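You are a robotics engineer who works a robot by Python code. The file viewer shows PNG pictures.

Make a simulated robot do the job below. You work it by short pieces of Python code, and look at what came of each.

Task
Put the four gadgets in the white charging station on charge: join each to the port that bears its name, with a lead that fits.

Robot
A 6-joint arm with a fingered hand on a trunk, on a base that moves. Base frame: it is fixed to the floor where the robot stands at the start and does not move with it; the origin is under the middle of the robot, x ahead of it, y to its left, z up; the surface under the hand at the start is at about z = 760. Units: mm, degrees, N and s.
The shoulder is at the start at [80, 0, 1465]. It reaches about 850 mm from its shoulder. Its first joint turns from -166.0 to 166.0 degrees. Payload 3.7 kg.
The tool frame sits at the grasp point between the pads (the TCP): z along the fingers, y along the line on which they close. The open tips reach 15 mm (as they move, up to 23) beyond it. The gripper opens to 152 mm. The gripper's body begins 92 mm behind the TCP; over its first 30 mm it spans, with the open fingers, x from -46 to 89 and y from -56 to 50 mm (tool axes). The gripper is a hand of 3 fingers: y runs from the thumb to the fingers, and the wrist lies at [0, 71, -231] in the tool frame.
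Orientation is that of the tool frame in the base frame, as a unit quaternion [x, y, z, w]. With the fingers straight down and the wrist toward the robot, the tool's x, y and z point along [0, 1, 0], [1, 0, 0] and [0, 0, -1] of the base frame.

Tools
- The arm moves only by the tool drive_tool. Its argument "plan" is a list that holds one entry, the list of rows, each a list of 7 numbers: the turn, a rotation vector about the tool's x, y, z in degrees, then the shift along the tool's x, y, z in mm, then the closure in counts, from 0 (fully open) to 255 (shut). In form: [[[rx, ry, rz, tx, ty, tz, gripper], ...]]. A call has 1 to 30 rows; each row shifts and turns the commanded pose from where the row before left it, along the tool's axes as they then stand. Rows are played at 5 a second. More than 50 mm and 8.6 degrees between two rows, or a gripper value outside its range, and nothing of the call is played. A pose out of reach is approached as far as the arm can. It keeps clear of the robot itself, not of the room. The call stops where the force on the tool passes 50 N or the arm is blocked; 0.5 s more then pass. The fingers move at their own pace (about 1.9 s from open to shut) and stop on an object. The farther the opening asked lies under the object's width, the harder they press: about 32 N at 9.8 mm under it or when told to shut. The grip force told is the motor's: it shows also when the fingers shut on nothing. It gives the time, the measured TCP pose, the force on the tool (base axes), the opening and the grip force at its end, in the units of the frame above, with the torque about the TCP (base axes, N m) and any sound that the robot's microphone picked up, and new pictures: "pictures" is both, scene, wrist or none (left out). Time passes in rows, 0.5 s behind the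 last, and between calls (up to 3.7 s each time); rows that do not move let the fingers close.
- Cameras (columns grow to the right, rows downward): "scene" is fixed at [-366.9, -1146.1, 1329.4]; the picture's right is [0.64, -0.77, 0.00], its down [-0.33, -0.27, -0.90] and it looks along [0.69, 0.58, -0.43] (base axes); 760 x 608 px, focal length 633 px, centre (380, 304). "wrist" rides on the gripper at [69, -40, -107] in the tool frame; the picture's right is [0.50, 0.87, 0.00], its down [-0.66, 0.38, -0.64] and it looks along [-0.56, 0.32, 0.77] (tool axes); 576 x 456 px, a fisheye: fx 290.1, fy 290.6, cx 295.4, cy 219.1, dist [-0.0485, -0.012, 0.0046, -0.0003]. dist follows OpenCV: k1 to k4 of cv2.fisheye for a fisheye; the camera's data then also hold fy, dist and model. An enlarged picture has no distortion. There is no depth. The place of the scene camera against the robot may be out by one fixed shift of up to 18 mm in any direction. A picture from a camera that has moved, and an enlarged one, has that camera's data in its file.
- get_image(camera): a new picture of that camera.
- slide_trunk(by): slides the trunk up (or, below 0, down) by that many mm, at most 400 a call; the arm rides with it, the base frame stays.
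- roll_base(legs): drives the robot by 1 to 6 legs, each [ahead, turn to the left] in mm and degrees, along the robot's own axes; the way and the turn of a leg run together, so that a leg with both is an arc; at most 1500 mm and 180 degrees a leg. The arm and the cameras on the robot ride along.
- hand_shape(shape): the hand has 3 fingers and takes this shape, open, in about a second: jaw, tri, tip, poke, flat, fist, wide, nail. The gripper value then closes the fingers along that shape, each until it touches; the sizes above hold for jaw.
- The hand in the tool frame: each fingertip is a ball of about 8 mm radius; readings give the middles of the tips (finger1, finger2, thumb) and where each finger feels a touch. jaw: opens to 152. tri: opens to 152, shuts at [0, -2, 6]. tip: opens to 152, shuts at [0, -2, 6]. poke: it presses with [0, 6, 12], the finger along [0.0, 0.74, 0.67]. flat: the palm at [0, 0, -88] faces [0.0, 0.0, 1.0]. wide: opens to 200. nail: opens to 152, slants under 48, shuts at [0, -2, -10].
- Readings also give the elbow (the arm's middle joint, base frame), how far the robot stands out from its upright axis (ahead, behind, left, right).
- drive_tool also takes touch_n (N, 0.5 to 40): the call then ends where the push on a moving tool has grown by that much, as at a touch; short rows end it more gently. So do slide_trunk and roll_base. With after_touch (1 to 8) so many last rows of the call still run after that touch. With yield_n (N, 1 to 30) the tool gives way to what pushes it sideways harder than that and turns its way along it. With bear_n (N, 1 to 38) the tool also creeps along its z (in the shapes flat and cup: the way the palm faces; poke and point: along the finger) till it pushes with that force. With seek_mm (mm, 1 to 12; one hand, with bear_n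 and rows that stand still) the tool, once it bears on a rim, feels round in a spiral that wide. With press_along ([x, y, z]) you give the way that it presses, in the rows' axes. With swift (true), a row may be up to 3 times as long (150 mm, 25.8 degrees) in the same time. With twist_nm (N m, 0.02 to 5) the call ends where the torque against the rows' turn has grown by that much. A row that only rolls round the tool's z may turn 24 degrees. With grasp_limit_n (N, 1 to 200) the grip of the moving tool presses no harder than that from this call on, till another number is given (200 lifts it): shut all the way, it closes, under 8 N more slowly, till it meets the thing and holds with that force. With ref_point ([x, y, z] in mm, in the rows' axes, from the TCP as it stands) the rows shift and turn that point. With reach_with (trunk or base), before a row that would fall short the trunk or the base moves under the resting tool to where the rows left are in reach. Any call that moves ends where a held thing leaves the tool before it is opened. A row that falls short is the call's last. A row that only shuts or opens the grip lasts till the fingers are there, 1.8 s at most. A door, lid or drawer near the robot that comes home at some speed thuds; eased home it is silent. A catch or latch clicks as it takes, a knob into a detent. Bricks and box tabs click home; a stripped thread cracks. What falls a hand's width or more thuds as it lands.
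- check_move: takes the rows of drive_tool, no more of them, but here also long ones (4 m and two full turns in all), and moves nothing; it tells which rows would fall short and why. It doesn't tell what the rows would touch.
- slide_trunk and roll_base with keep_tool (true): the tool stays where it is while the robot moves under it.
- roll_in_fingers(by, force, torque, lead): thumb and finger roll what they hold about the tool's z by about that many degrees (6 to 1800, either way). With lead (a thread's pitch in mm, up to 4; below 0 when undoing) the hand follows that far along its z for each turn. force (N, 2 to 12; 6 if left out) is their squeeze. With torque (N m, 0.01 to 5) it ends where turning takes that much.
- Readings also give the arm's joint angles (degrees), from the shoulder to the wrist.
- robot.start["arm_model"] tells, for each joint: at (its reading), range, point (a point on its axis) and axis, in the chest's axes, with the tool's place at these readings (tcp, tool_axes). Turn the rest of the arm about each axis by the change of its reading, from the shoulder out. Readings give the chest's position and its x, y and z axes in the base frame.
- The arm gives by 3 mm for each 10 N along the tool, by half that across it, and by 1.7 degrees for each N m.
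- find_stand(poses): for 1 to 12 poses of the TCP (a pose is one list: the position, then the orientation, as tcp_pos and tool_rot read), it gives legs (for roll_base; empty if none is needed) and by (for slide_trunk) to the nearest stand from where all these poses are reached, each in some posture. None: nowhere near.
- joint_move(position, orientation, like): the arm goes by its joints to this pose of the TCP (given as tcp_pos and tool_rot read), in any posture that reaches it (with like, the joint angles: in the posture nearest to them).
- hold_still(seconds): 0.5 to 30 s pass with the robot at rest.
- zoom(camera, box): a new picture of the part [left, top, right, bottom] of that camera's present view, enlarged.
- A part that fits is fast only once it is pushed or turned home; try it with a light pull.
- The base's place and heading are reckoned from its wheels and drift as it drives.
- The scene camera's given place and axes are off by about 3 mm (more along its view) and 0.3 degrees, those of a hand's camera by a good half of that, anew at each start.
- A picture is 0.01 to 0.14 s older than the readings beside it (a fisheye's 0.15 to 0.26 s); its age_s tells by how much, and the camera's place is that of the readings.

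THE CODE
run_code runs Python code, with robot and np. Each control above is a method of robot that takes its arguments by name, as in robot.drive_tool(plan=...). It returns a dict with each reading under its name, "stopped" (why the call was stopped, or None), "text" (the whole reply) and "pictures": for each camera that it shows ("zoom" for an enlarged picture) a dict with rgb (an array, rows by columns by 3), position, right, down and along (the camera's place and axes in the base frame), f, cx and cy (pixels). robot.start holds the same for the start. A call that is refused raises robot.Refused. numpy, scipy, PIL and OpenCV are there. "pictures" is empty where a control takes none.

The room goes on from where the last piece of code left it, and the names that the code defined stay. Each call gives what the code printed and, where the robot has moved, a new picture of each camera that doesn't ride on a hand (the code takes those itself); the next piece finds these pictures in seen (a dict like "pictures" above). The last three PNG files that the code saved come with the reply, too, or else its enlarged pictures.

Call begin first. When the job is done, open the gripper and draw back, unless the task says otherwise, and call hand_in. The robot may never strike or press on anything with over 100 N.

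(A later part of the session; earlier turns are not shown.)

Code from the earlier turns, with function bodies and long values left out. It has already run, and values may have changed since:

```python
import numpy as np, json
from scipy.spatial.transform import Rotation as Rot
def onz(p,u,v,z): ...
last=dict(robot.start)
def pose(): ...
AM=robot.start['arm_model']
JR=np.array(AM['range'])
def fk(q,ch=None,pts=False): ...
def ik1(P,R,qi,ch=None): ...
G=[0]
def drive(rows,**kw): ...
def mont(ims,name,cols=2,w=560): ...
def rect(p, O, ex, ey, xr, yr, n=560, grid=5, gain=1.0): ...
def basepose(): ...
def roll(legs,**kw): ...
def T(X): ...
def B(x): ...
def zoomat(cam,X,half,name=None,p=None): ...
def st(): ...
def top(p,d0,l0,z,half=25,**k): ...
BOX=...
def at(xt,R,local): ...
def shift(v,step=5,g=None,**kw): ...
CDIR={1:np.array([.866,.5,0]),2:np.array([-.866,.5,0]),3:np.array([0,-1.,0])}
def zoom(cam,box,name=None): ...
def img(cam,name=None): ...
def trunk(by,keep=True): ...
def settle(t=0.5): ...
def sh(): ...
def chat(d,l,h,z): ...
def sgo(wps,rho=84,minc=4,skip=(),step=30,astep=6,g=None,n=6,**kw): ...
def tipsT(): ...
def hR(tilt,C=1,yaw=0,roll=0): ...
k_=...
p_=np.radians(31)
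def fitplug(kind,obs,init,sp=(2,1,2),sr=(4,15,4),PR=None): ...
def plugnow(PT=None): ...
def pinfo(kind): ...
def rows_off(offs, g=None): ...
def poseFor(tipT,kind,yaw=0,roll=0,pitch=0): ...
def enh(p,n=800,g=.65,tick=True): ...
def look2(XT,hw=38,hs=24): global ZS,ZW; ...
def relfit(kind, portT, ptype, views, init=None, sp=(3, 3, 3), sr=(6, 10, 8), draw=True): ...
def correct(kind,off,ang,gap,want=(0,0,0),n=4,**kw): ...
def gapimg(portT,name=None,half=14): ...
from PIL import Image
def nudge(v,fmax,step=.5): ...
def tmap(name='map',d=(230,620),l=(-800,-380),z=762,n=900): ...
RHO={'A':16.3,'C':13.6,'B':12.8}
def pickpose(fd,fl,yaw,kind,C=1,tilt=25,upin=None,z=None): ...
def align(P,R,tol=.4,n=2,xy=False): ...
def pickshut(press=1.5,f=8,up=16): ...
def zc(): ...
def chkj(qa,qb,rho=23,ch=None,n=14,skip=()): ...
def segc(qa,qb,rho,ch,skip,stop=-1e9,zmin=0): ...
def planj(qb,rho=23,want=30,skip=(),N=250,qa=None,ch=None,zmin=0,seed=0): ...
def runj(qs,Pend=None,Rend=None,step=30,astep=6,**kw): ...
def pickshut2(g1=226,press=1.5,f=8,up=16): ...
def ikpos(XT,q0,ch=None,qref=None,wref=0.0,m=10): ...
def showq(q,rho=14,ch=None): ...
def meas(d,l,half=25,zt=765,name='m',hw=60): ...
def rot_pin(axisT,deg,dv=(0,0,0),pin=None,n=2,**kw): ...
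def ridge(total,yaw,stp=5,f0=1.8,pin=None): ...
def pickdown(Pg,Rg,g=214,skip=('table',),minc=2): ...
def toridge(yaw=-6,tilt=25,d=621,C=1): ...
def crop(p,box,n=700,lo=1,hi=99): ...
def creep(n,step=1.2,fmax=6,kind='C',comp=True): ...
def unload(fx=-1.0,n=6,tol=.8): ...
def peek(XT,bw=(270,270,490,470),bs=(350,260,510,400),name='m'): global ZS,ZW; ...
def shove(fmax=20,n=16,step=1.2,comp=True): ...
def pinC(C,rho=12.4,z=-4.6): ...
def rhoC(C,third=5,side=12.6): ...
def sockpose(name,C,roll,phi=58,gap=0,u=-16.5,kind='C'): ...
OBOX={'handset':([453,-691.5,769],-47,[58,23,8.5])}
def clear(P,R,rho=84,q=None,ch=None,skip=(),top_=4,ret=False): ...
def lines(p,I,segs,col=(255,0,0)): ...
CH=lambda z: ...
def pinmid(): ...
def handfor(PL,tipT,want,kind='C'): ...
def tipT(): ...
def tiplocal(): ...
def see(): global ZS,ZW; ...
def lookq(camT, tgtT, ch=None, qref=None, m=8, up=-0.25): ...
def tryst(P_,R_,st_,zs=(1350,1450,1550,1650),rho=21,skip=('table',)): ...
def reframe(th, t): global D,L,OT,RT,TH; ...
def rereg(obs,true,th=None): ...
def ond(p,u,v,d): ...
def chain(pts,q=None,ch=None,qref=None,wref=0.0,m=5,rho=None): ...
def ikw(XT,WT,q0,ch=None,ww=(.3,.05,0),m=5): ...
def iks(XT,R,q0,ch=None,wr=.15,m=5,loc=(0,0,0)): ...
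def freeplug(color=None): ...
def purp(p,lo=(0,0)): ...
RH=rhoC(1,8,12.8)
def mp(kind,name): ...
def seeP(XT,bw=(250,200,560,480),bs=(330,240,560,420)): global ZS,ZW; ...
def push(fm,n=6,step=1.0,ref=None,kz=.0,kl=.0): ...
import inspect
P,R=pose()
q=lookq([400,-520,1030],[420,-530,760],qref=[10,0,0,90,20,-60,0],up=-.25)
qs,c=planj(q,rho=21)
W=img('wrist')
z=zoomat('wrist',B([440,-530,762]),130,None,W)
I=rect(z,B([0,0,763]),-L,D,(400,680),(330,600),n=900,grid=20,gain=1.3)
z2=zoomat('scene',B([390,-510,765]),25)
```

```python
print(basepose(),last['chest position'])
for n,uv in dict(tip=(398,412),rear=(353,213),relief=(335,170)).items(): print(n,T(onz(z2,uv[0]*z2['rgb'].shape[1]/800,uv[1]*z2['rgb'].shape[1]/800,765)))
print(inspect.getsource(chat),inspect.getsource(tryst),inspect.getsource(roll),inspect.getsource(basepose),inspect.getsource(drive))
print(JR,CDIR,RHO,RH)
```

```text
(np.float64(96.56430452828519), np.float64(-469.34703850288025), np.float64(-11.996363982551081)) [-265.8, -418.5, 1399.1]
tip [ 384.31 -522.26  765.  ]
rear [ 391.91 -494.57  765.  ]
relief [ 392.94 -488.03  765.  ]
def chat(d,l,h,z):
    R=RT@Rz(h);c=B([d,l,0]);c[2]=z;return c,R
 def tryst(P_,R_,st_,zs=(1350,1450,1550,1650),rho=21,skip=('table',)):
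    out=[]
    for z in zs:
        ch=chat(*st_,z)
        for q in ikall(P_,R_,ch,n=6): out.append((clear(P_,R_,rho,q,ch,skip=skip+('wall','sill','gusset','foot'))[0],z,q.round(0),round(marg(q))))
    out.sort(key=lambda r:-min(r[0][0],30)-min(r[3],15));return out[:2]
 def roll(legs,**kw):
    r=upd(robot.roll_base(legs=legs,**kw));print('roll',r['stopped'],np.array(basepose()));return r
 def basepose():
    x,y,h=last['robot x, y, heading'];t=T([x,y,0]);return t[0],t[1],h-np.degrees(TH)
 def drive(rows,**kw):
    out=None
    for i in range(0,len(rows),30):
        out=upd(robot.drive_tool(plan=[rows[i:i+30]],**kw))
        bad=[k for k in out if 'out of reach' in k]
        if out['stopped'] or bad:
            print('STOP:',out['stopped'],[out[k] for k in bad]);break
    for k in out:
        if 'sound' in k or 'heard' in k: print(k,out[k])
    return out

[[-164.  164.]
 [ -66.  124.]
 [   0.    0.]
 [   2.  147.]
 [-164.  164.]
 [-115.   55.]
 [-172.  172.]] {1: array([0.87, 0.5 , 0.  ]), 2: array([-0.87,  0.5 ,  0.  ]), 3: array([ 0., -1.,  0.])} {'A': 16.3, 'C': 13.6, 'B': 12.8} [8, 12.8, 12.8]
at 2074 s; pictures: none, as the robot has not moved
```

```python
bp=basepose()
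for C in (1,2,3):
    Pg,Rg=pickpose(386,-516,-105,'C',C,20,-12.4)
    print(C,tryst(Pg,Rg,bp,zs=(1350,1400,1470)))
Rd=hR(25,1);Pd=at([435,-540,762],Rd,pinC(1,9))
print(tryst(Pd,Rd,bp,zs=(1400,1470),rho=10))
Pd2=at([435,-480,762],Rd,pinC(1,9));print(tryst(Pd2,Rd,bp,zs=(1400,1470),rho=10))
for C,rl in ((2,90),(3,-90),(1,90),(1,-90),(2,-90),(3,90)):
    P_,R_=sockpose('PHONE',C,rl,phi=50,u=-14);print(C,rl,tryst(P_,R_,bp,zs=(1300,1370,1470),rho=13))
```

```text
1 [((-3.5, 'disp', 'palm'), 1470, array([-24., -15.,   0.,  80., 158.,  35.,   5.]), 6), ((-3.5, 'disp', 'palm'), 1400, array([-24., -20.,   0., 100., 164.,  50.,  -2.]), 0)]
2 [((-3.5, 'disp', 'palm'), 1470, array([-12.,   4.,   0.,  60.,  11., -97.,  50.]), 18), ((-3.5, 'disp', 'palm'), 1400, array([ -12.,   -1.,    0.,   84.,   12., -114.,   53.]), 1)]
3 [((-3.5, 'disp', 'palm'), 1470, array([143., -47.,   0.,  44., 131., -62.,  -2.]), 19), ((-3.5, 'disp', 'palm'), 1470, array([-37.,   9.,   0.,  44., -42., -98., -39.]), 17)]
[((37.1, 'disp', 'f3.1.1.0'), 1400, array([ 18., -10.,   0.,  91.,  30., -97.,  22.]), 18), ((37.1, 'disp', 'f3.1.1.0'), 1470, array([ 18.,  -4.,   0.,  69.,  30., -83.,  14.]), 32)]
[((-14.1, 'disp', 'f3.2.0.7'), 1400, array([  3., -13.,   0.,  94.,  33., -89.,  34.]), 26), ((-14.1, 'disp', 'f3.2.0.7'), 1470, array([  3.,  -8.,   0.,  73.,  34., -76.,  25.]), 39)]
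2 90 [((-3.5, 'gREADER', 'f2.1.0.7'), 1300, array([ 28.,   7.,   0.,  76.,  55., -96., -66.]), 19), ((-3.5, 'gREADER', 'f2.1.0.7'), 1370, array([ 28.,  13.,   0.,  51.,  55., -85., -81.]), 30)]
3 -90 [((-46.0, 'disp', 'fore'), 1300, array([-30., -12.,   0.,  83.,  43.,  26.,  50.]), 29), ((-46.1, 'disp', 'fore'), 1300, array([ -30.,  -12.,    0.,   83., -137.,  -26., -130.]), 27)]
1 90 []
1 -90 [((2.4, 'sign', 'neck'), 1300, array([-41.,  -0.,   0.,  85., -56., -88.,  59.]), 27), ((2.4, 'sign', 'neck'), 1370, array([-41.,   5.,   0.,  62., -58., -79.,  73.]), 36)]
2 -90 [((-51.1, 'disp', 'fore'), 1300, array([ -41.,   15.,    0.,   32., -115., -113.,  -16.]), 2)]
3 90 [((-3.5, 'gREADER', 'f3.1.0.7'), 1300, array([ 23.,  -7.,   0.,  78., 116., -39., 148.]), 24), ((-3.5, 'gREADER', 'f3.1.0.7'), 1300, array([ 23.,  -7.,   0.,  78., -64.,  39., -32.]), 16)]
at 2074 s; pictures: none, as the robot has not moved
```

```python
S=img('scene');zz=zoom('scene',[170,320,330,448]);enh(zz).save('a.png')
for C,rl in ((2,90),(1,-90)):
  for phi in (45,50,55,60,65):
    for gap in (0,-6.8):
        P_,R_=sockpose('PHONE',C,rl,phi=phi,u=-14,gap=gap-2.5)
        ch=chat(*bp,1370);q0=np.array([28,13,0,51,55,-85,-81.]) if C==2 else np.array([-41,5,0,62,-58,-79,73.])
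        q,e=ik1(P_,R_,q0,ch);print(C,rl,phi,gap,q.round(),round(e,1),clear(P_,R_,rhoC(C),q,ch)[:3])
```

```text
2 90 45 0 [   1.  -38.    0.   69.  143.  -56. -104.] 0.0 [(-6.5, 'gREADER', 'f2.1.1.0'), (3.3, 'gPHONE', 'f2.0.0.0'), (16.0, 'table', 'f3.1.1.0')]
2 90 45 -6.8 [   1.  -36.    0.   66.  143.  -55. -105.] 0.0 [(-11.4, 'gREADER', 'f2.1.1.0'), (-2.2, 'gPHONE', 'f2.0.0.0'), (12.0, 'station', 'f3.0.0.7')]
2 90 50 0 [   2.  -43.    0.   77.  145.  -55. -100.] 0.0 [(-1.8, 'gREADER', 'f2.1.0.7'), (4.3, 'gPHONE', 'f2.0.0.0'), (16.0, 'table', 'f3.1.1.0')]
2 90 50 -6.8 [   1.  -41.    0.   75.  145.  -54. -100.] 0.0 [(-7.9, 'gREADER', 'f2.1.0.7'), (-1.3, 'gPHONE', 'f2.0.0.0'), (12.0, 'station', 'f3.0.0.7')]
2 90 55 0 [  1. -47.   0.  83. 146. -52. -95.] 0.0 [(3.3, 'gREADER', 'f2.1.0.7'), (5.3, 'gPHONE', 'f2.0.0.0'), (16.0, 'table', 'f3.1.1.0')]
2 90 55 -6.8 [  1. -46.   0.  81. 147. -51. -95.] 0.0 [(-3.4, 'gREADER', 'f2.1.0.7'), (-0.3, 'gPHONE', 'f2.0.0.0'), (12.0, 'station', 'f3.0.0.7')]
2 90 60 0 [  1. -51.   0.  88. 148. -48. -91.] 0.0 [(6.3, 'gPHONE', 'f2.0.0.0'), (8.4, 'gREADER', 'f2.1.0.7'), (16.0, 'table', 'f3.1.1.0')]
2 90 60 -6.8 [  0. -50.   0.  87. 148. -47. -91.] 0.0 [(0.6, 'gPHONE', 'f2.0.0.0'), (1.7, 'gREADER', 'f2.1.0.7'), (11.9, 'station', 'f3.0.0.7')]
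2 90 65 0 [ -0. -54.   0.  93. 149. -44. -88.] 0.0 [(7.3, 'gPHONE', 'f2.0.0.0'), (13.4, 'gREADER', 'f2.1.0.3'), (16.0, 'table', 'f3.1.1.0')]
2 90 65 -6.8 [ -1. -53.   0.  91. 150. -43. -88.] 0.0 [(1.5, 'gPHONE', 'f2.0.0.0'), (6.9, 'gREADER', 'f2.1.0.7'), (11.7, 'station', 'f3.0.0.7')]
1 -90 45 0 [-123.  -66.    0.  129.  -70.  -48.  172.] 105.1 [(-15.2, 'table', 'cam'), (-11.3, 'sign', 'neck'), (3.5, 'gPHONE', 'f1.0.0.0')]
1 -90 45 -6.8 [-123.  -65.    0.  128.  -70.  -47.  172.] 104.5 [(-15.2, 'table', 'cam'), (-14.3, 'sign', 'neck'), (-1.8, 'gPHONE', 'f1.0.0.0')]
1 -90 50 0 [-124.  -66.    0.  127.  -70.  -44.  172.] 93.3 [(-15.2, 'table', 'cam'), (1.0, 'sign', 'neck'), (4.5, 'gPHONE', 'f1.0.0.0')]
1 -90 50 -6.8 [-123.  -66.    0.  127.  -70.  -43.  172.] 92.1 [(-15.2, 'table', 'cam'), (-2.4, 'sign', 'neck'), (-0.9, 'gPHONE', 'f1.0.0.0')]
1 -90 55 0 [-123.  -66.    0.  125.  -70.  -40.  172.] 83.1 [(-15.2, 'table', 'cam'), (5.5, 'gPHONE', 'f1.0.0.0'), (13.5, 'sign', 'neck')]
1 -90 55 -6.8 [-123.  -66.    0.  125.  -70.  -39.  172.] 81.1 [(-15.2, 'table', 'cam'), (0.0, 'gPHONE', 'f1.0.0.0'), (10.1, 'sign', 'neck')]
1 -90 60 0 [-123.  -66.    0.  123.  -71.  -35.  172.] 74.9 [(-15.2, 'table', 'cam'), (6.5, 'gPHONE', 'f1.0.0.0'), (16.4, 'disp', 'neck')]
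1 -90 60 -6.8 [-123.  -66.    0.  123.  -71.  -34.  172.] 72.0 [(-15.2, 'table', 'cam'), (0.9, 'gPHONE', 'f1.0.0.0'), (11.9, 'station', 'f3.0.0.7')]
1 -90 65 0 [-122.  -66.    0.  120.  -72.  -30.  172.] 69.1 [(-15.2, 'table', 'cam'), (7.5, 'gPHONE', 'f1.0.0.0'), (9.7, 'disp', 'neck')]
1 -90 65 -6.8 [-122.  -66.    0.  120.  -72.  -29.  172.] 65.2 [(-15.2, 'table', 'cam'), (1.8, 'gPHONE', 'f1.0.0.0'), (11.7, 'station', 'f3.0.0.7')]
at 2074 s; pictures: a.png
```

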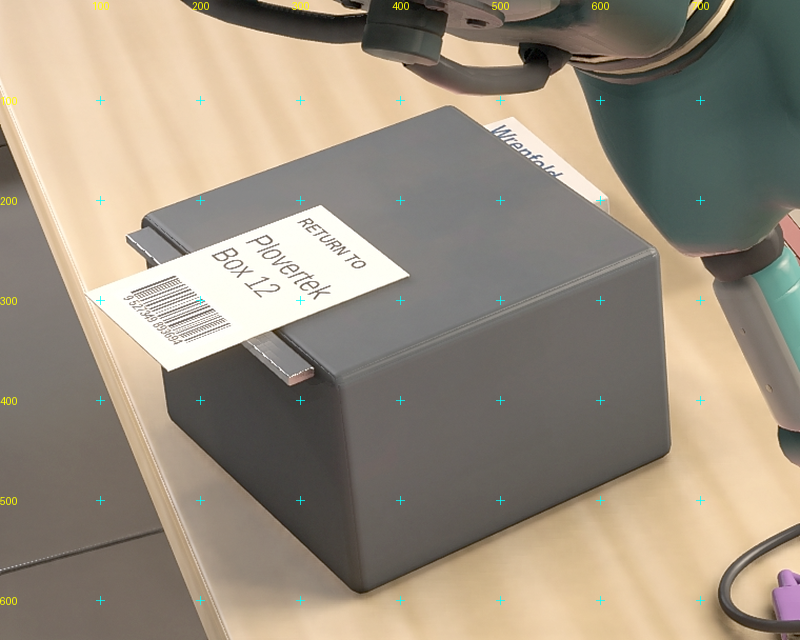

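```python
print(bp,chat(*bp,1370)[0],basepose())
```

```text
(np.float64(96.56430452828519), np.float64(-469.34703850288025), np.float64(-11.996363982551081)) [-266.7 -417.2 1370. ] (np.float64(96.56430452828519), np.float64(-469.34703850288025), np.float64(-11.996363982551081))
at 2074 s; pictures: none, as the robot has not moved
```

```python
print(AM.keys())
js=[k for k in AM if isinstance(AM[k],list) and isinstance(AM[k][0],dict)];print(js)
q0=np.array([j['at'] for j in AM[js[0]]],float);Q0SAFE=q0.copy();print(q0)
P,R=pose();p_,r_=fk(np.array(last['joint angles']));print(P-p_,np.degrees(Rot.from_matrix(R.T@r_).magnitude()))
k_=zz['rgb'].shape[1]/800
cs=[T(onz(zz,u*k_,v*k_,z_)) for u,v,z_ in((360,593,760),(671,455,760),(168,416,760),(143,217,833),(447,105,833),(659,250,833),(340,382,833))];print(np.round(cs))
for C,rl in ((2,90),(1,-90)):
  for phi in (45,50,55,60):
    for gap in (0,-6.8):
        P_,R_=sockpose('PHONE',C,rl,phi=phi,u=-14,gap=gap+2.5)
        ch=chat(*bp,1370);qi=np.array([28,13,0,51,55,-85,-81.]) if C==2 else np.array([-41,5,0,62,-58,-79,73.])
        q,e=ik1(P_,R_,qi,ch);print(C,rl,phi,gap,q.round(),round(e,1),clear(P_,R_,rhoC(C),q,ch)[:3])
```

```text
dict_keys(['at', 'range', 'point', 'axis', 'slides', 'tcp', 'tool_axes'])
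[]
Traceback (most recent call last):
  File "code352", line 3, in <module>
    q0=np.array([j['at'] for j in AM[js[0]]],float);Q0SAFE=q0.copy();print(q0)
                                     ~~^^^
IndexError: list index out of range
at 2074 s; pictures: none, as the robot has not moved
```

```python
q0=np.array(AM['at'],float);Q0SAFE=q0.copy();print(q0)
P,R=pose();p_,r_=fk(np.array(last['joint angles']));print(P-p_,np.degrees(Rot.from_matrix(R.T@r_).magnitude()))
k_=zz['rgb'].shape[1]/800
cs=[T(onz(zz,u*k_,v*k_,z_)) for u,v,z_ in((360,593,760),(671,455,760),(168,416,760),(143,217,833),(447,105,833),(659,250,833),(340,382,833))];print(np.round(cs))
for C,rl in ((2,90),(1,-90)):
  for phi in (45,50,55,60):
    for gap in (0,-6.8):
        P_,R_=sockpose('PHONE',C,rl,phi=phi,u=-14,gap=gap+2.5)
        ch=chat(*bp,1370);qi=np.array([28,13,0,51,55,-85,-81.]) if C==2 else np.array([-41,5,0,62,-58,-79,73.])
        q,e=ik1(P_,R_,qi,ch);print(C,rl,phi,gap,q.round(),round(e,1),clear(P_,R_,rhoC(C),q,ch)[:3])
```

```text
[  53.71   68.79    0.     24.62  -34.92 -115.17  -62.75]
[-0.43  1.03 -0.99] 0.13157145538162185
[[ 283. -434.  760.]
 [ 388. -411.  760.]
 [ 255. -318.  760.]
 [ 255. -319.  833.]
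 [ 360. -294.  833.]
 [ 388. -410.  833.]
 [ 284. -435.  833.]]
2 90 45 0 [ 28.  17.   0.  44.  53. -87. -86.] 0.0 [(-1.6, 'gREADER', 'f2.1.0.7'), (8.0, 'gPHONE', 'f2.0.0.0'), (16.0, 'table', 'f3.1.1.0')]
2 90 45 -6.8 [ 27.  19.   0.  42.  53. -86. -86.] 0.0 [(-8.3, 'gREADER', 'f2.1.1.0'), (1.7, 'gPHONE', 'f2.0.0.0'), (16.0, 'table', 'f3.1.1.0')]
2 90 50 0 [ 28.  12.   0.  52.  54. -85. -81.] 0.0 [(3.1, 'gREADER', 'f2.1.0.7'), (9.0, 'gPHONE', 'f2.0.0.0'), (16.0, 'table', 'f3.1.1.0')]
2 90 50 -6.8 [ 27.  14.   0.  50.  55. -85. -81.] 0.0 [(-3.5, 'gREADER', 'f2.1.0.7'), (2.7, 'gPHONE', 'f2.0.0.0'), (16.0, 'table', 'f3.1.1.0')]
2 90 55 0 [ 28.   8.   0.  58.  56. -83. -77.] 0.0 [(8.2, 'gREADER', 'f2.1.0.7'), (10.0, 'gPHONE', 'f2.0.0.0'), (16.0, 'table', 'f3.1.1.0')]
2 90 55 -6.8 [ 27.   9.   0.  56.  56. -82. -77.] 0.0 [(1.5, 'gREADER', 'f2.1.0.7'), (3.7, 'gPHONE', 'f2.0.0.0'), (16.0, 'table', 'f3.1.1.0')]
2 90 60 0 [ 27.   4.   0.  63.  58. -79. -73.] 0.0 [(10.9, 'gPHONE', 'f2.0.0.0'), (13.4, 'gREADER', 'f2.1.0.7'), (16.0, 'table', 'f3.1.1.0')]
2 90 60 -6.8 [ 26.   5.   0.  62.  58. -78. -73.] 0.0 [(4.7, 'gPHONE', 'f2.0.0.0'), (6.6, 'gREADER', 'f2.1.0.7'), (16.0, 'table', 'f3.1.1.0')]
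1 -90 45 0 [-42.   8.   0.  58. -56. -83.  77.] 0.0 [(-15.2, 'table', 'cam'), (-8.6, 'sign', 'neck'), (8.2, 'gPHONE', 'f1.0.0.0')]
1 -90 45 -6.8 [-41.   9.   0.  56. -56. -82.  77.] 0.0 [(-15.2, 'table', 'cam'), (-12.2, 'sign', 'neck'), (2.0, 'gPHONE', 'f1.0.0.0')]
1 -90 50 0 [-41.   4.   0.  63. -58. -79.  73.] 0.0 [(-15.2, 'table', 'cam'), (3.8, 'sign', 'neck'), (9.1, 'gPHONE', 'f1.0.0.0')]
1 -90 50 -6.8 [-41.   5.   0.  61. -58. -78.  73.] 0.0 [(-15.2, 'table', 'cam'), (0.0, 'sign', 'neck'), (2.9, 'gPHONE', 'f1.0.0.0')]
1 -90 55 0 [-40.   1.   0.  67. -59. -75.  70.] 0.0 [(-15.2, 'table', 'cam'), (10.1, 'gPHONE', 'f1.0.0.0'), (16.3, 'sign', 'neck')]
1 -90 55 -6.8 [-40.   2.   0.  66. -59. -74.  70.] 0.0 [(-15.2, 'table', 'cam'), (3.9, 'gPHONE', 'f1.0.0.0'), (12.6, 'sign', 'neck')]
1 -90 60 0 [-39.  -3.   0.  71. -61. -70.  66.] 0.0 [(-15.2, 'table', 'cam'), (11.1, 'gPHONE', 'f1.0.0.0'), (12.6, 'disp', 'neck')]
1 -90 60 -6.8 [-38.  -2.   0.  70. -61. -69.  66.] 0.0 [(-15.2, 'table', 'cam'), (4.9, 'gPHONE', 'f1.0.0.0'), (16.3, 'station', 'f3.0.0.7')]
at 2074 s; pictures: none, as the robot has not moved
```

```python
BOX['disp']=([278,-412,760.],[365,-316,835]);OBOX['disp2']=([321.5,-364.3,797],12.7,[55,61,38])
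G[0]=250;drive([[0,0,0,0,0,0,250]]*3,grasp_limit_n=5)
shift([20,20,10],step=10);trunk(60)
Rd=hR(25,1);pn=pinC(1,9)
Pd=at([445,-540,800],Rd,pn)
for l_ in (-540,-500,-480): 
    P_=at([445,l_,762],Rd,pn);q,e=ik1(P_,Rd,np.array(last['joint angles']));print(q.round(),e,clear(P_,Rd,10,q))
sgo([(Pd+[0,0,40],Rd),(Pd,Rd)],rho=10,step=20);settle();sh();print(tipsT())
zw=meas(420,-520,half=50,hw=110)
```

```text
STOP: None ["row 1 (row 1: the arm would meet the robot's body; short by 10.0 mm and 0.0 degrees)"]
trunk None 1454.2
[ 17.  -5.   0.  73.  30. -86.  16.] 1.8316027153493577e-12 [(-1.8, 'table', 'f3.0.0.0'), (69.9, 'disp2', 'f3.1.1.0'), (70.8, 'handset', 'f2.1.0.3'), (77.4, 'disp', 'f3.1.1.0')]
[  8.  -7.   0.  76.  33. -81.  24.] 2.796788517180787e-13 [(-1.8, 'table', 'f3.0.0.0'), (31.5, 'disp2', 'f3.1.1.0'), (44.6, 'disp', 'f3.1.1.0'), (58.4, 'sign', 'cam')]
[  3.  -8.   0.  77.  34. -79.  28.] 4.79446383919257e-13 [(-1.8, 'table', 'f3.0.0.0'), (14.1, 'disp2', 'f3.1.1.0'), (28.4, 'disp', 'palm'), (48.4, 'sign', 'cam')]
worst ((36.2, 'table', 'f3.0.0.0'), array([ 451.02, -540.  ,  797.73])) ikerr 0.0 q [ 17.06  -7.45   0.    85.22  30.26 -93.43  20.97]
T [ 451.26 -538.37  798.3 ] F [-0.39 -0.04 -0.33] w 3.4 gf 0.1 tips [[8.4, 5.6, -10.0], [-7.9, 4.0, -10.5], [0.3, -10.5, -10.3]] touch None
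[[ 456.13 -539.07  811.63]
 [ 442.46 -545.88  805.7 ]
 [ 442.31 -529.23  805.56]]
at 2080 s; pictures: scene, m.png
```

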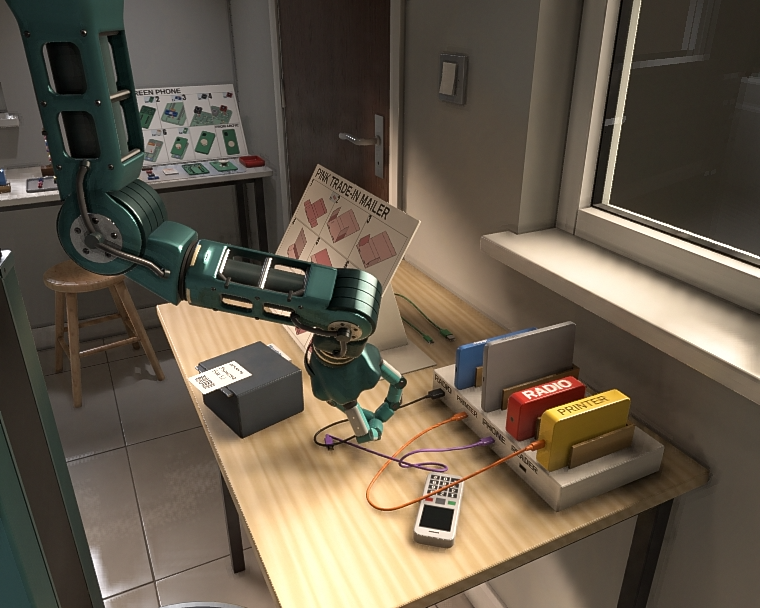

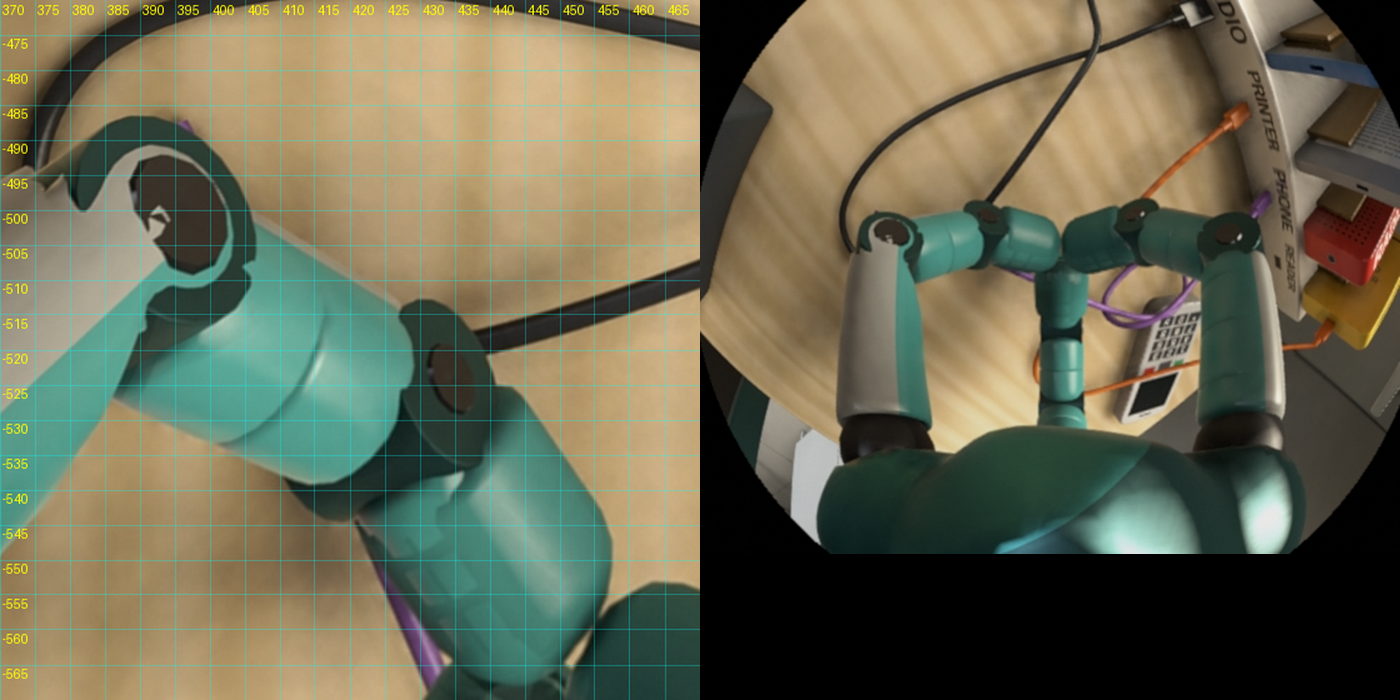

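```python
shift([4,-3,-26],step=6);r=shift([0,0,-14],step=1.2,touch_n=1.5);settle();sh();print(tipsT())
shift([0,0,1.0],step=1);r=shift([0,58,0],step=4,touch_n=4);print(r['stopped']);settle();sh()
enh(zoomat('scene',B([410,-500,765]),55)).save('a.png')
```

```text
STOP: stopped in row 8: the force on the tool changed by as much as was asked; the commanded pose now lies on the row's line, as far along as the tool got []
T [ 456.07 -543.07  766.4 ] F [0.11 0.12 1.11] w 3.4 gf 0.1 tips [[8.4, 5.6, -10.0], [-7.9, 4.0, -10.5], [0.3, -10.5, -10.3]] touch None
[[ 460.98 -543.8   779.71]
 [ 447.28 -550.58  773.82]
 [ 447.15 -533.92  773.7 ]]
None
T [ 452.52 -484.96  765.8 ] F [ 0.3  -0.54  0.26] w 3.6 gf 0.1 tips [[8.4, 5.6, -10.0], [-8.4, 5.0, -9.9], [0.3, -10.5, -10.3]] touch None
at 2089 s; pictures: scene, a.png
```

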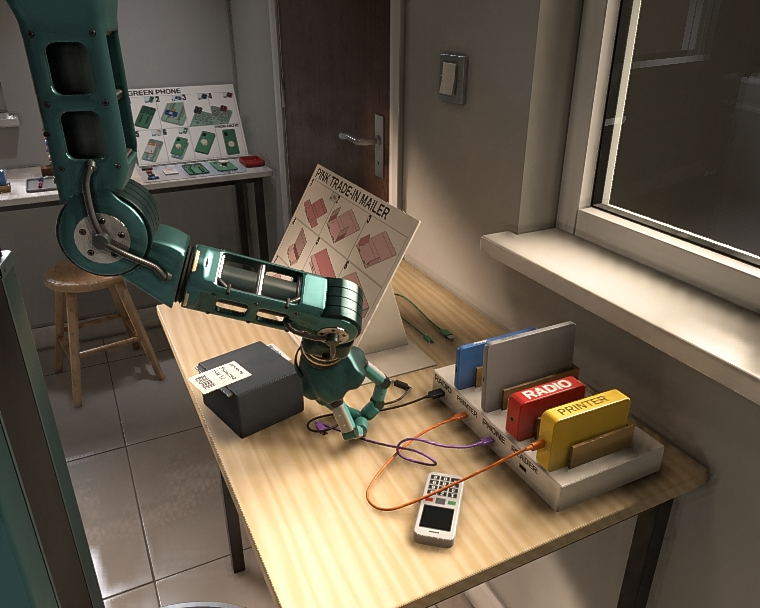

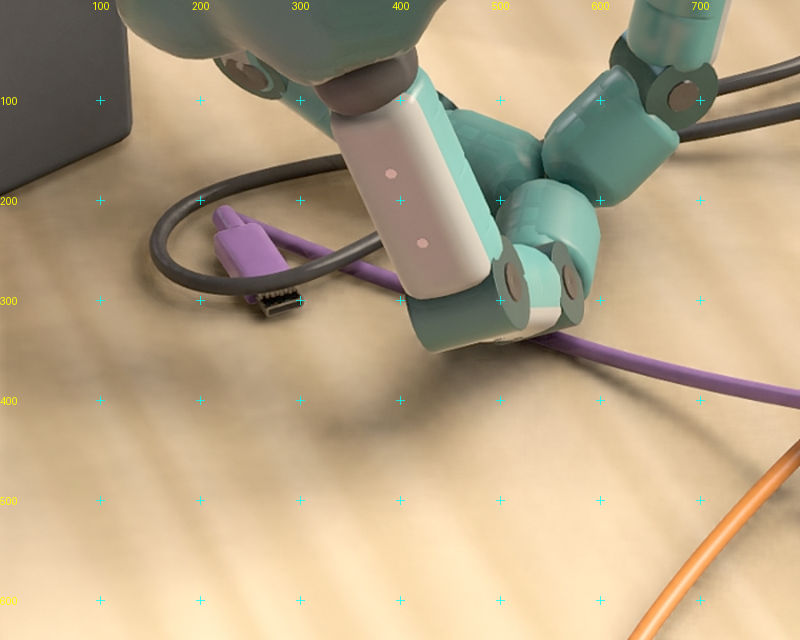

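```python
shift([0,-3,25],step=6);shift([0,-50,25],step=10,g=215);settle();sh()
W=img('wrist');zw=zoomat('wrist',B([410,-500,762]),130,None,W)
I=rect(zw,B([0,0,763]),-L,D,(400,600),(340,520),n=800,grid=20,gain=1.3);I.save('a.png');tmap('b',d=(250,600),l=(-720,-400),n=800)
```

```text
T [ 455.08 -538.29  816.9 ] F [ 0.08  0.35 -0.16] w 23.3 gf 0.0 tips [[16.8, 10.4, -9.0], [-17.7, 9.7, -10.2], [-0.2, -20.3, -10.7]] touch None
at 2092 s; pictures: scene, a.png, b.png
```

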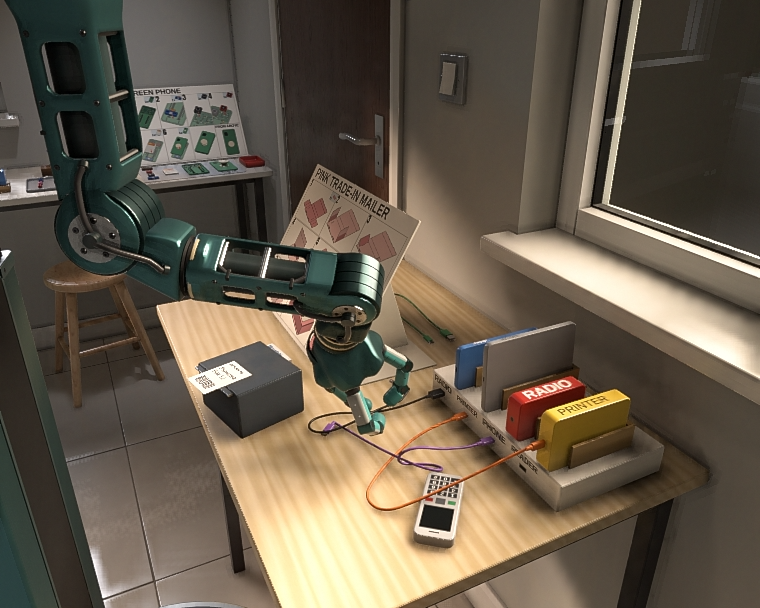

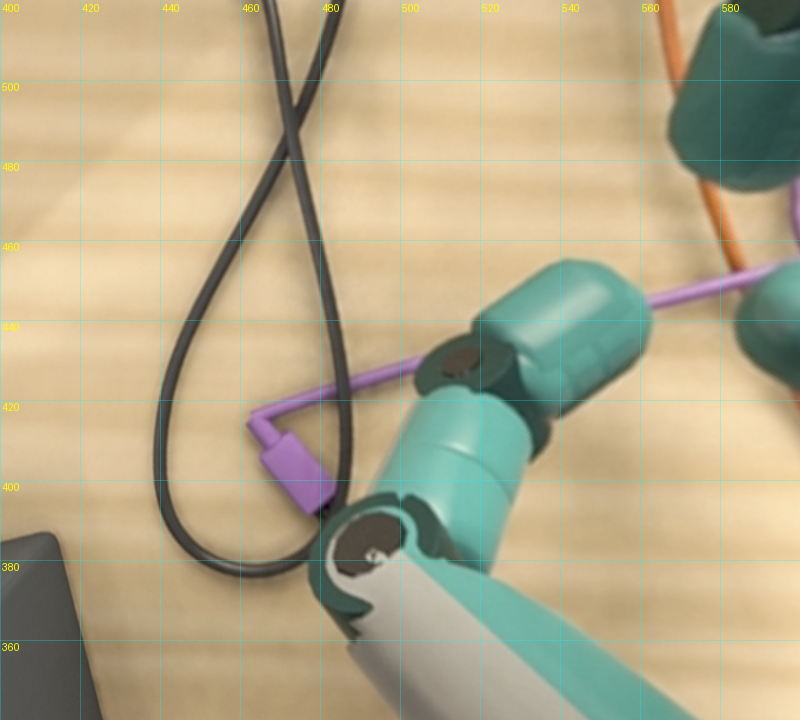

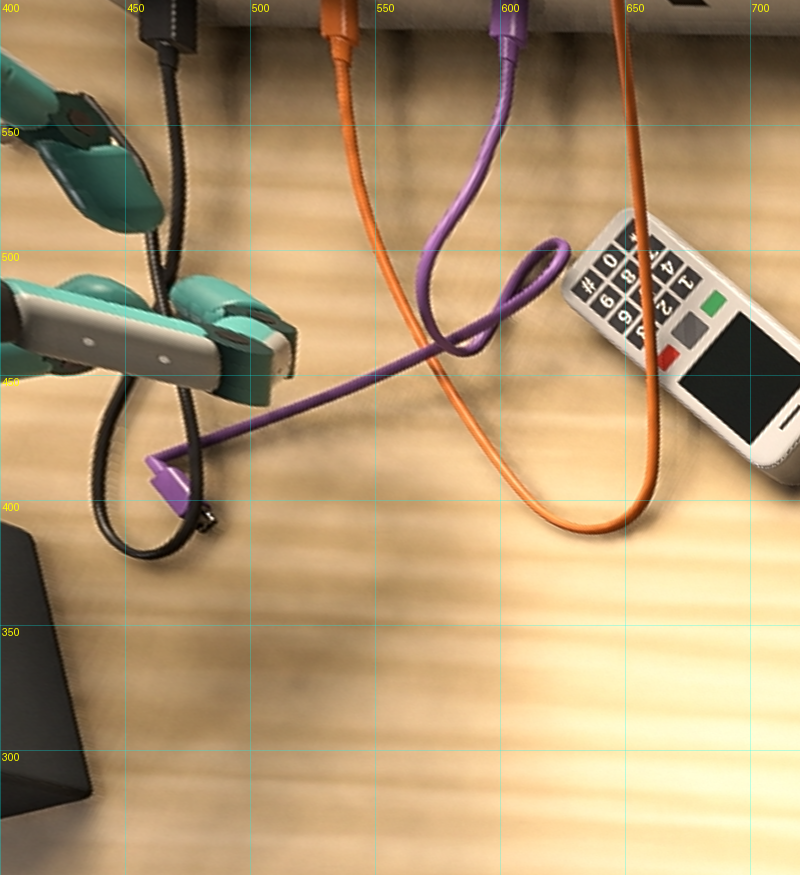

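```python
Rd=hR(8,1,yaw=13)
Pd=at([435,-527,790],Rd,[0,0,-3])
for x in ([435,-527,762],[385,-585,762],[350,-585,762]):
    P_=at(x,Rd,[0,0,-3]);q,e=ik1(P_,Rd,np.array(last['joint angles']));print(q.round(),round(e,1),clear(P_,Rd,16,q))
sgo([(Pd,Rd)],rho=18,step=15,g=226);settle();sh();print(tipsT())
zw=meas(430,-520,half=50,hw=110)
```

```text
[   8.    4.    0.   65.   21. -100.   22.] 0.0 [(-0.7, 'table', 'f3.0.0.0'), (60.5, 'disp2', 'f3.1.1.0'), (65.8, 'disp', 'f3.1.1.0'), (71.5, 'sign', 'cam')]
[  23.    1.    0.   69.   13. -105.    9.] 0.0 [(-0.7, 'table', 'f3.0.0.0'), (68.9, 'handset', 'f1.1.0.3'), (84.4, 'disp2', 'cam'), (89.2, 'disp', 'cam')]
[  28.   -4.    0.   75.   10. -106.    4.] 0.0 [(-0.7, 'table', 'f3.0.0.0'), (77.4, 'disp2', 'cam'), (81.3, 'label', 'cam'), (85.0, 'disp', 'cam')]
worst ((27.2, 'table', 'f3.0.0.0'), array([ 435.41, -526.91,  787.03])) ikerr 0.0 q [   8.12    1.91    0.     74.85   21.52 -106.5    25.14]
T [ 435.47 -526.17  786.8 ] F [0.18 0.02 0.01] w 17.2 gf 0.1 tips [[15.0, 8.8, -9.8], [-13.4, 7.5, -10.1], [0.0, -16.2, -10.0]] touch None
[[ 450.98 -522.74  798.88]
 [ 429.45 -541.04  795.77]
 [ 423.2  -514.54  795.56]]
at 2094 s; pictures: scene, m.png
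```

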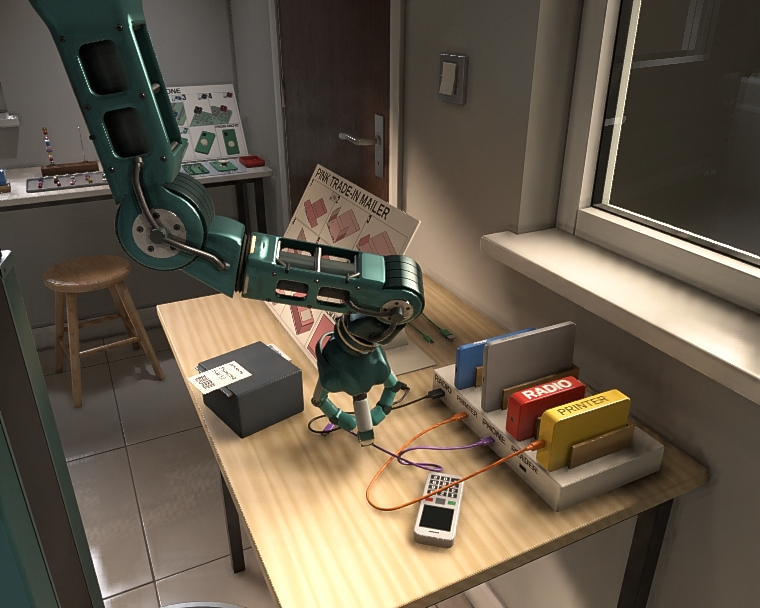

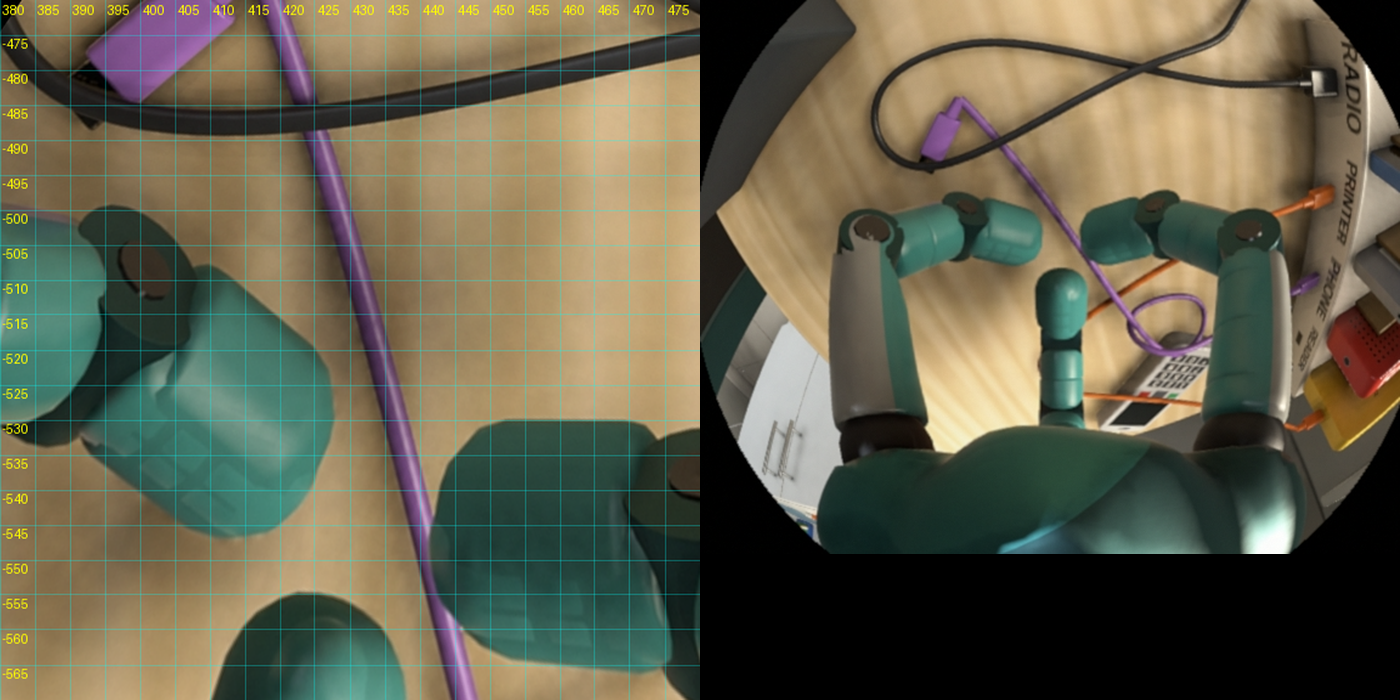

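```python
shift([-1,0,-18],step=5);shift([0,0,-14],step=1.2,touch_n=1.5);settle();sh();print(tipsT())
G[0]=255;drive([[0,0,0,0,0,0,255]]*5,grasp_limit_n=5);settle();sh()
r=shift([-25,-45,0],step=3,touch_n=5);print(r['stopped']);settle();sh()
mont([img('wrist'),zoomat('scene',B([410,-520,765]),70)],'a',w=700)
```

```text
STOP: stopped in row 9: the force on the tool changed by as much as was asked; the commanded pose now lies on the row's line, as far along as the tool got []
T [ 434.61 -526.15  758.7 ] F [-0.02  0.24  0.37] w 17.8 gf 0.1 tips [[15.0, 8.8, -9.8], [-15.5, 9.5, -9.9], [0.0, -16.2, -10.0]] touch None
[[ 450.12 -522.73  770.78]
 [ 428.44 -543.91  767.36]
 [ 422.34 -514.52  767.46]]
T [ 433.82 -525.72  760.7 ] F [-0.73 -0.02  2.94] w 0.0 gf 5.1 tips [[7.6, 3.7, -7.5], [-10.2, 6.0, -9.6], [-0.7, -8.9, -9.0]] touch [None, [-15.4, 3.1, -1.3], [-4.8, -5.6, 0.2]]
None
T [ 409.25 -571.    761.6 ] F [ 0.09 -0.84  0.3 ] w 0.0 gf 5.5 tips [[7.6, 3.7, -7.5], [-9.1, 5.3, -8.7], [-0.3, -9.7, -7.9]] touch [None, None, [-5.6, -4.0, 0.6]]
at 2104 s; pictures: scene, a.png
```

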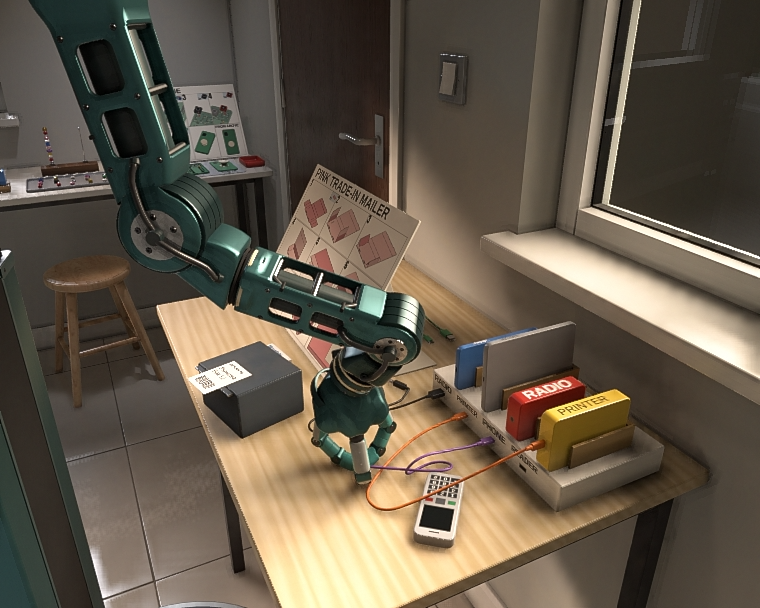

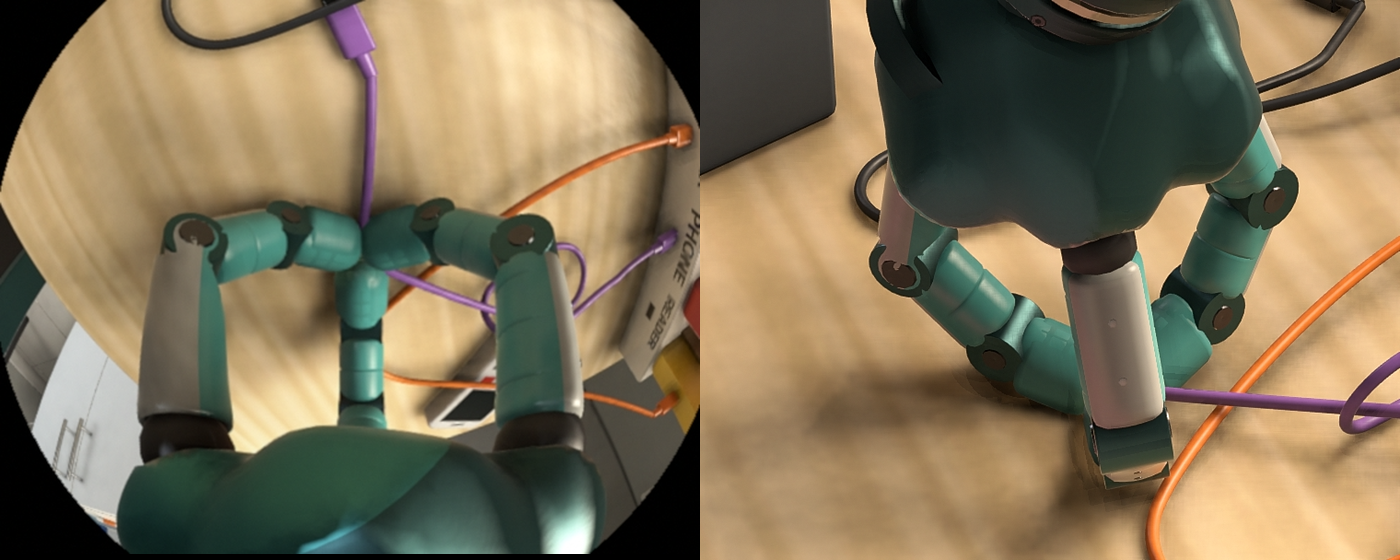

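```python
r=shift([-40,-25,0],step=3,touch_n=5);print(r['stopped']);settle();sh()
a=img('wrist')
shift([0,0,0],g=226);drive([[0,0,0,0,0,0,226]]*2);shift([0,0,30],step=5);settle();sh()
b=img('wrist');mont([a,b],'a',w=700);tmap('b',d=(250,600),l=(-720,-400),n=800)
```

```text
None
T [ 369.27 -597.4   760.9 ] F [-0.11  0.21 -0.09] w 0.0 gf 3.0 tips [[7.6, 3.7, -7.5], [-9.1, 5.3, -8.7], [-0.3, -9.7, -7.9]] touch None
T [ 369.46 -597.14  791.1 ] F [ 0.23  0.25 -0.21] w 17.5 gf 0.0 tips [[14.5, 9.4, -9.9], [-15.2, 9.5, -10.4], [0.5, -17.0, -9.7]] touch None
at 2112 s; pictures: scene, a.png, b.png
```

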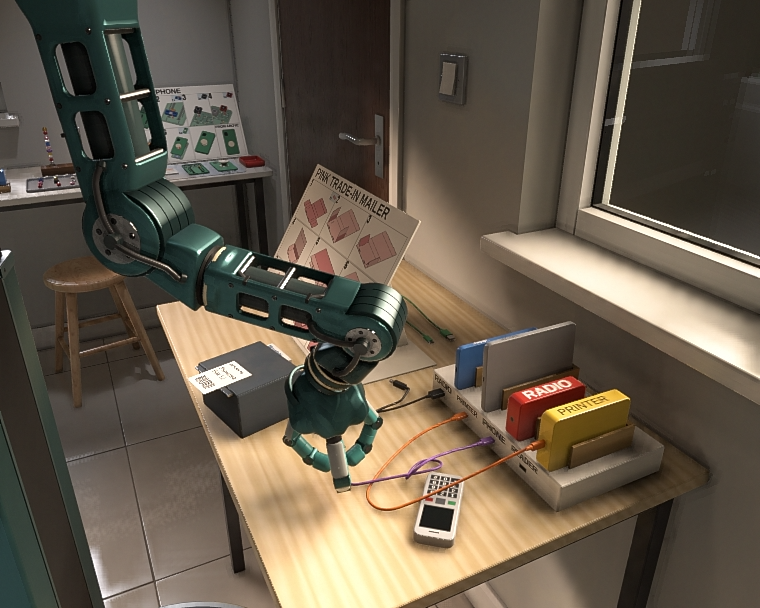

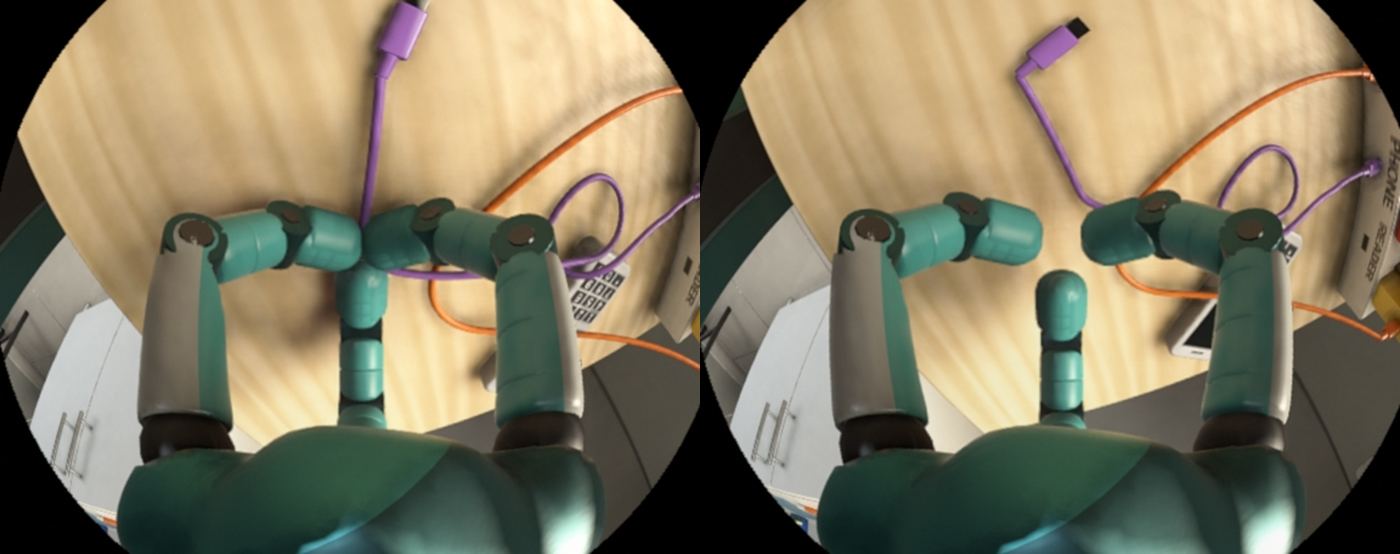

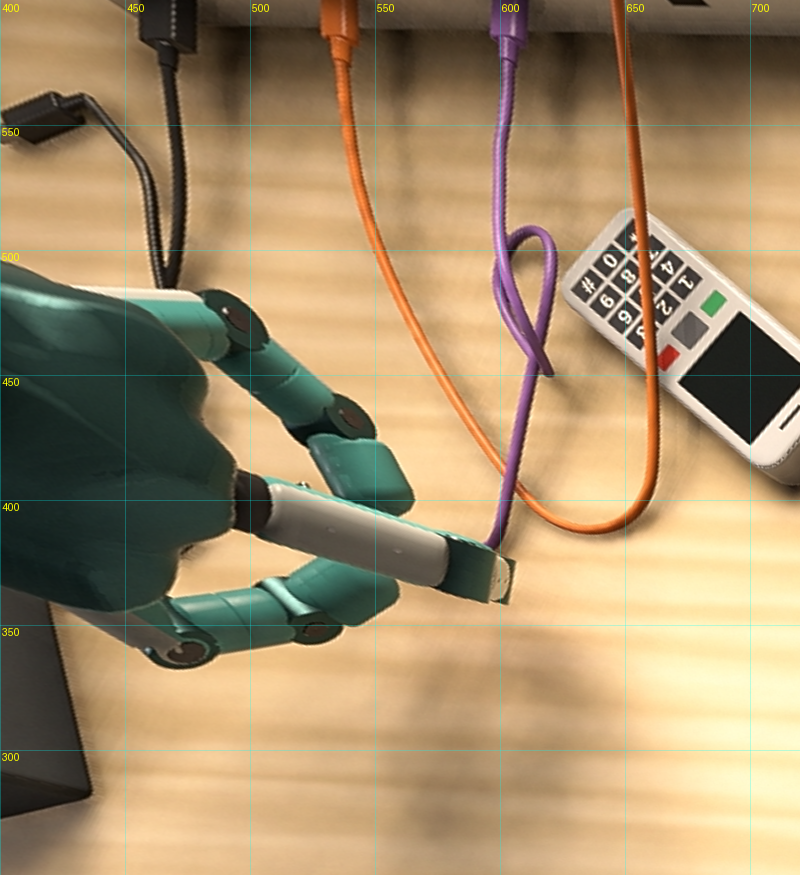

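```python
zw=meas(385,-535,half=35,hw=75,zt=765.5)
```

```text
at 2112 s; pictures: m.png
```

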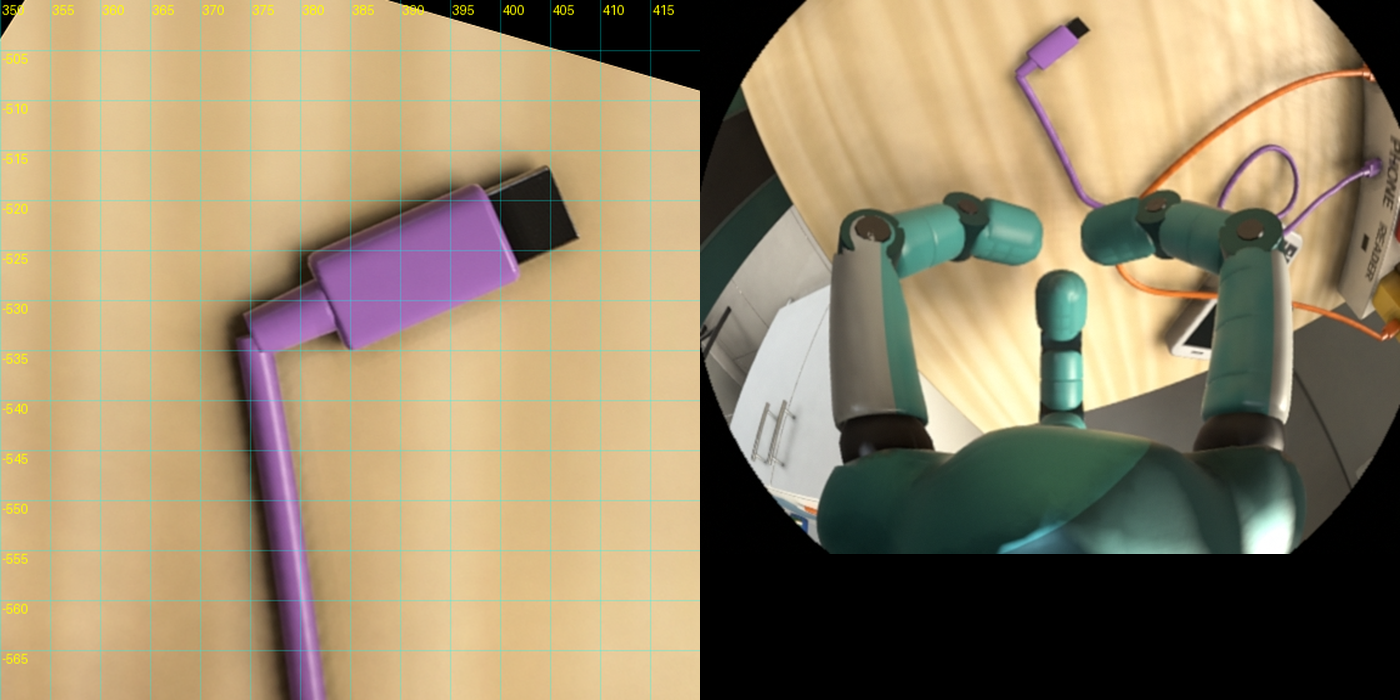

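```python
Pg,Rg=pickpose(399.7,-523.3,23,'C',2,20,-12.4)
print(tryst(Pg,Rg,basepose(),zs=(1400,1454,1475)))
qg,e=ik1(Pg+[0,0,45],Rg,np.array([0,0,0,80,0,-90,-70.]));print(qg,e)
qs,c=planj(qg,rho=20,want=25)
```

```text
[((56.7, 'disp2', 'f1.1.1.0'), 1400, array([-12., -22.,   0., 102., -34., -71., -68.]), 44), ((56.7, 'disp2', 'f1.1.1.0'), 1454, array([-12., -18.,   0.,  87., -37., -61., -61.]), 48)]
[-11.57 -21.94   0.    99.57 -34.34 -69.08 -67.  ] 3.7807587551214363e-13
plan clear 26.9 [array([ 14.,  -6.,   0.,  88.,  -6., -99., -33.]), array([-12., -22.,   0., 100., -34., -69., -67.])] [array([ 425.33, -579.92,  799.99]), array([ 395.62, -525.03,  805.5 ])]
at 2112 s; pictures: none, as the robot has not moved
```

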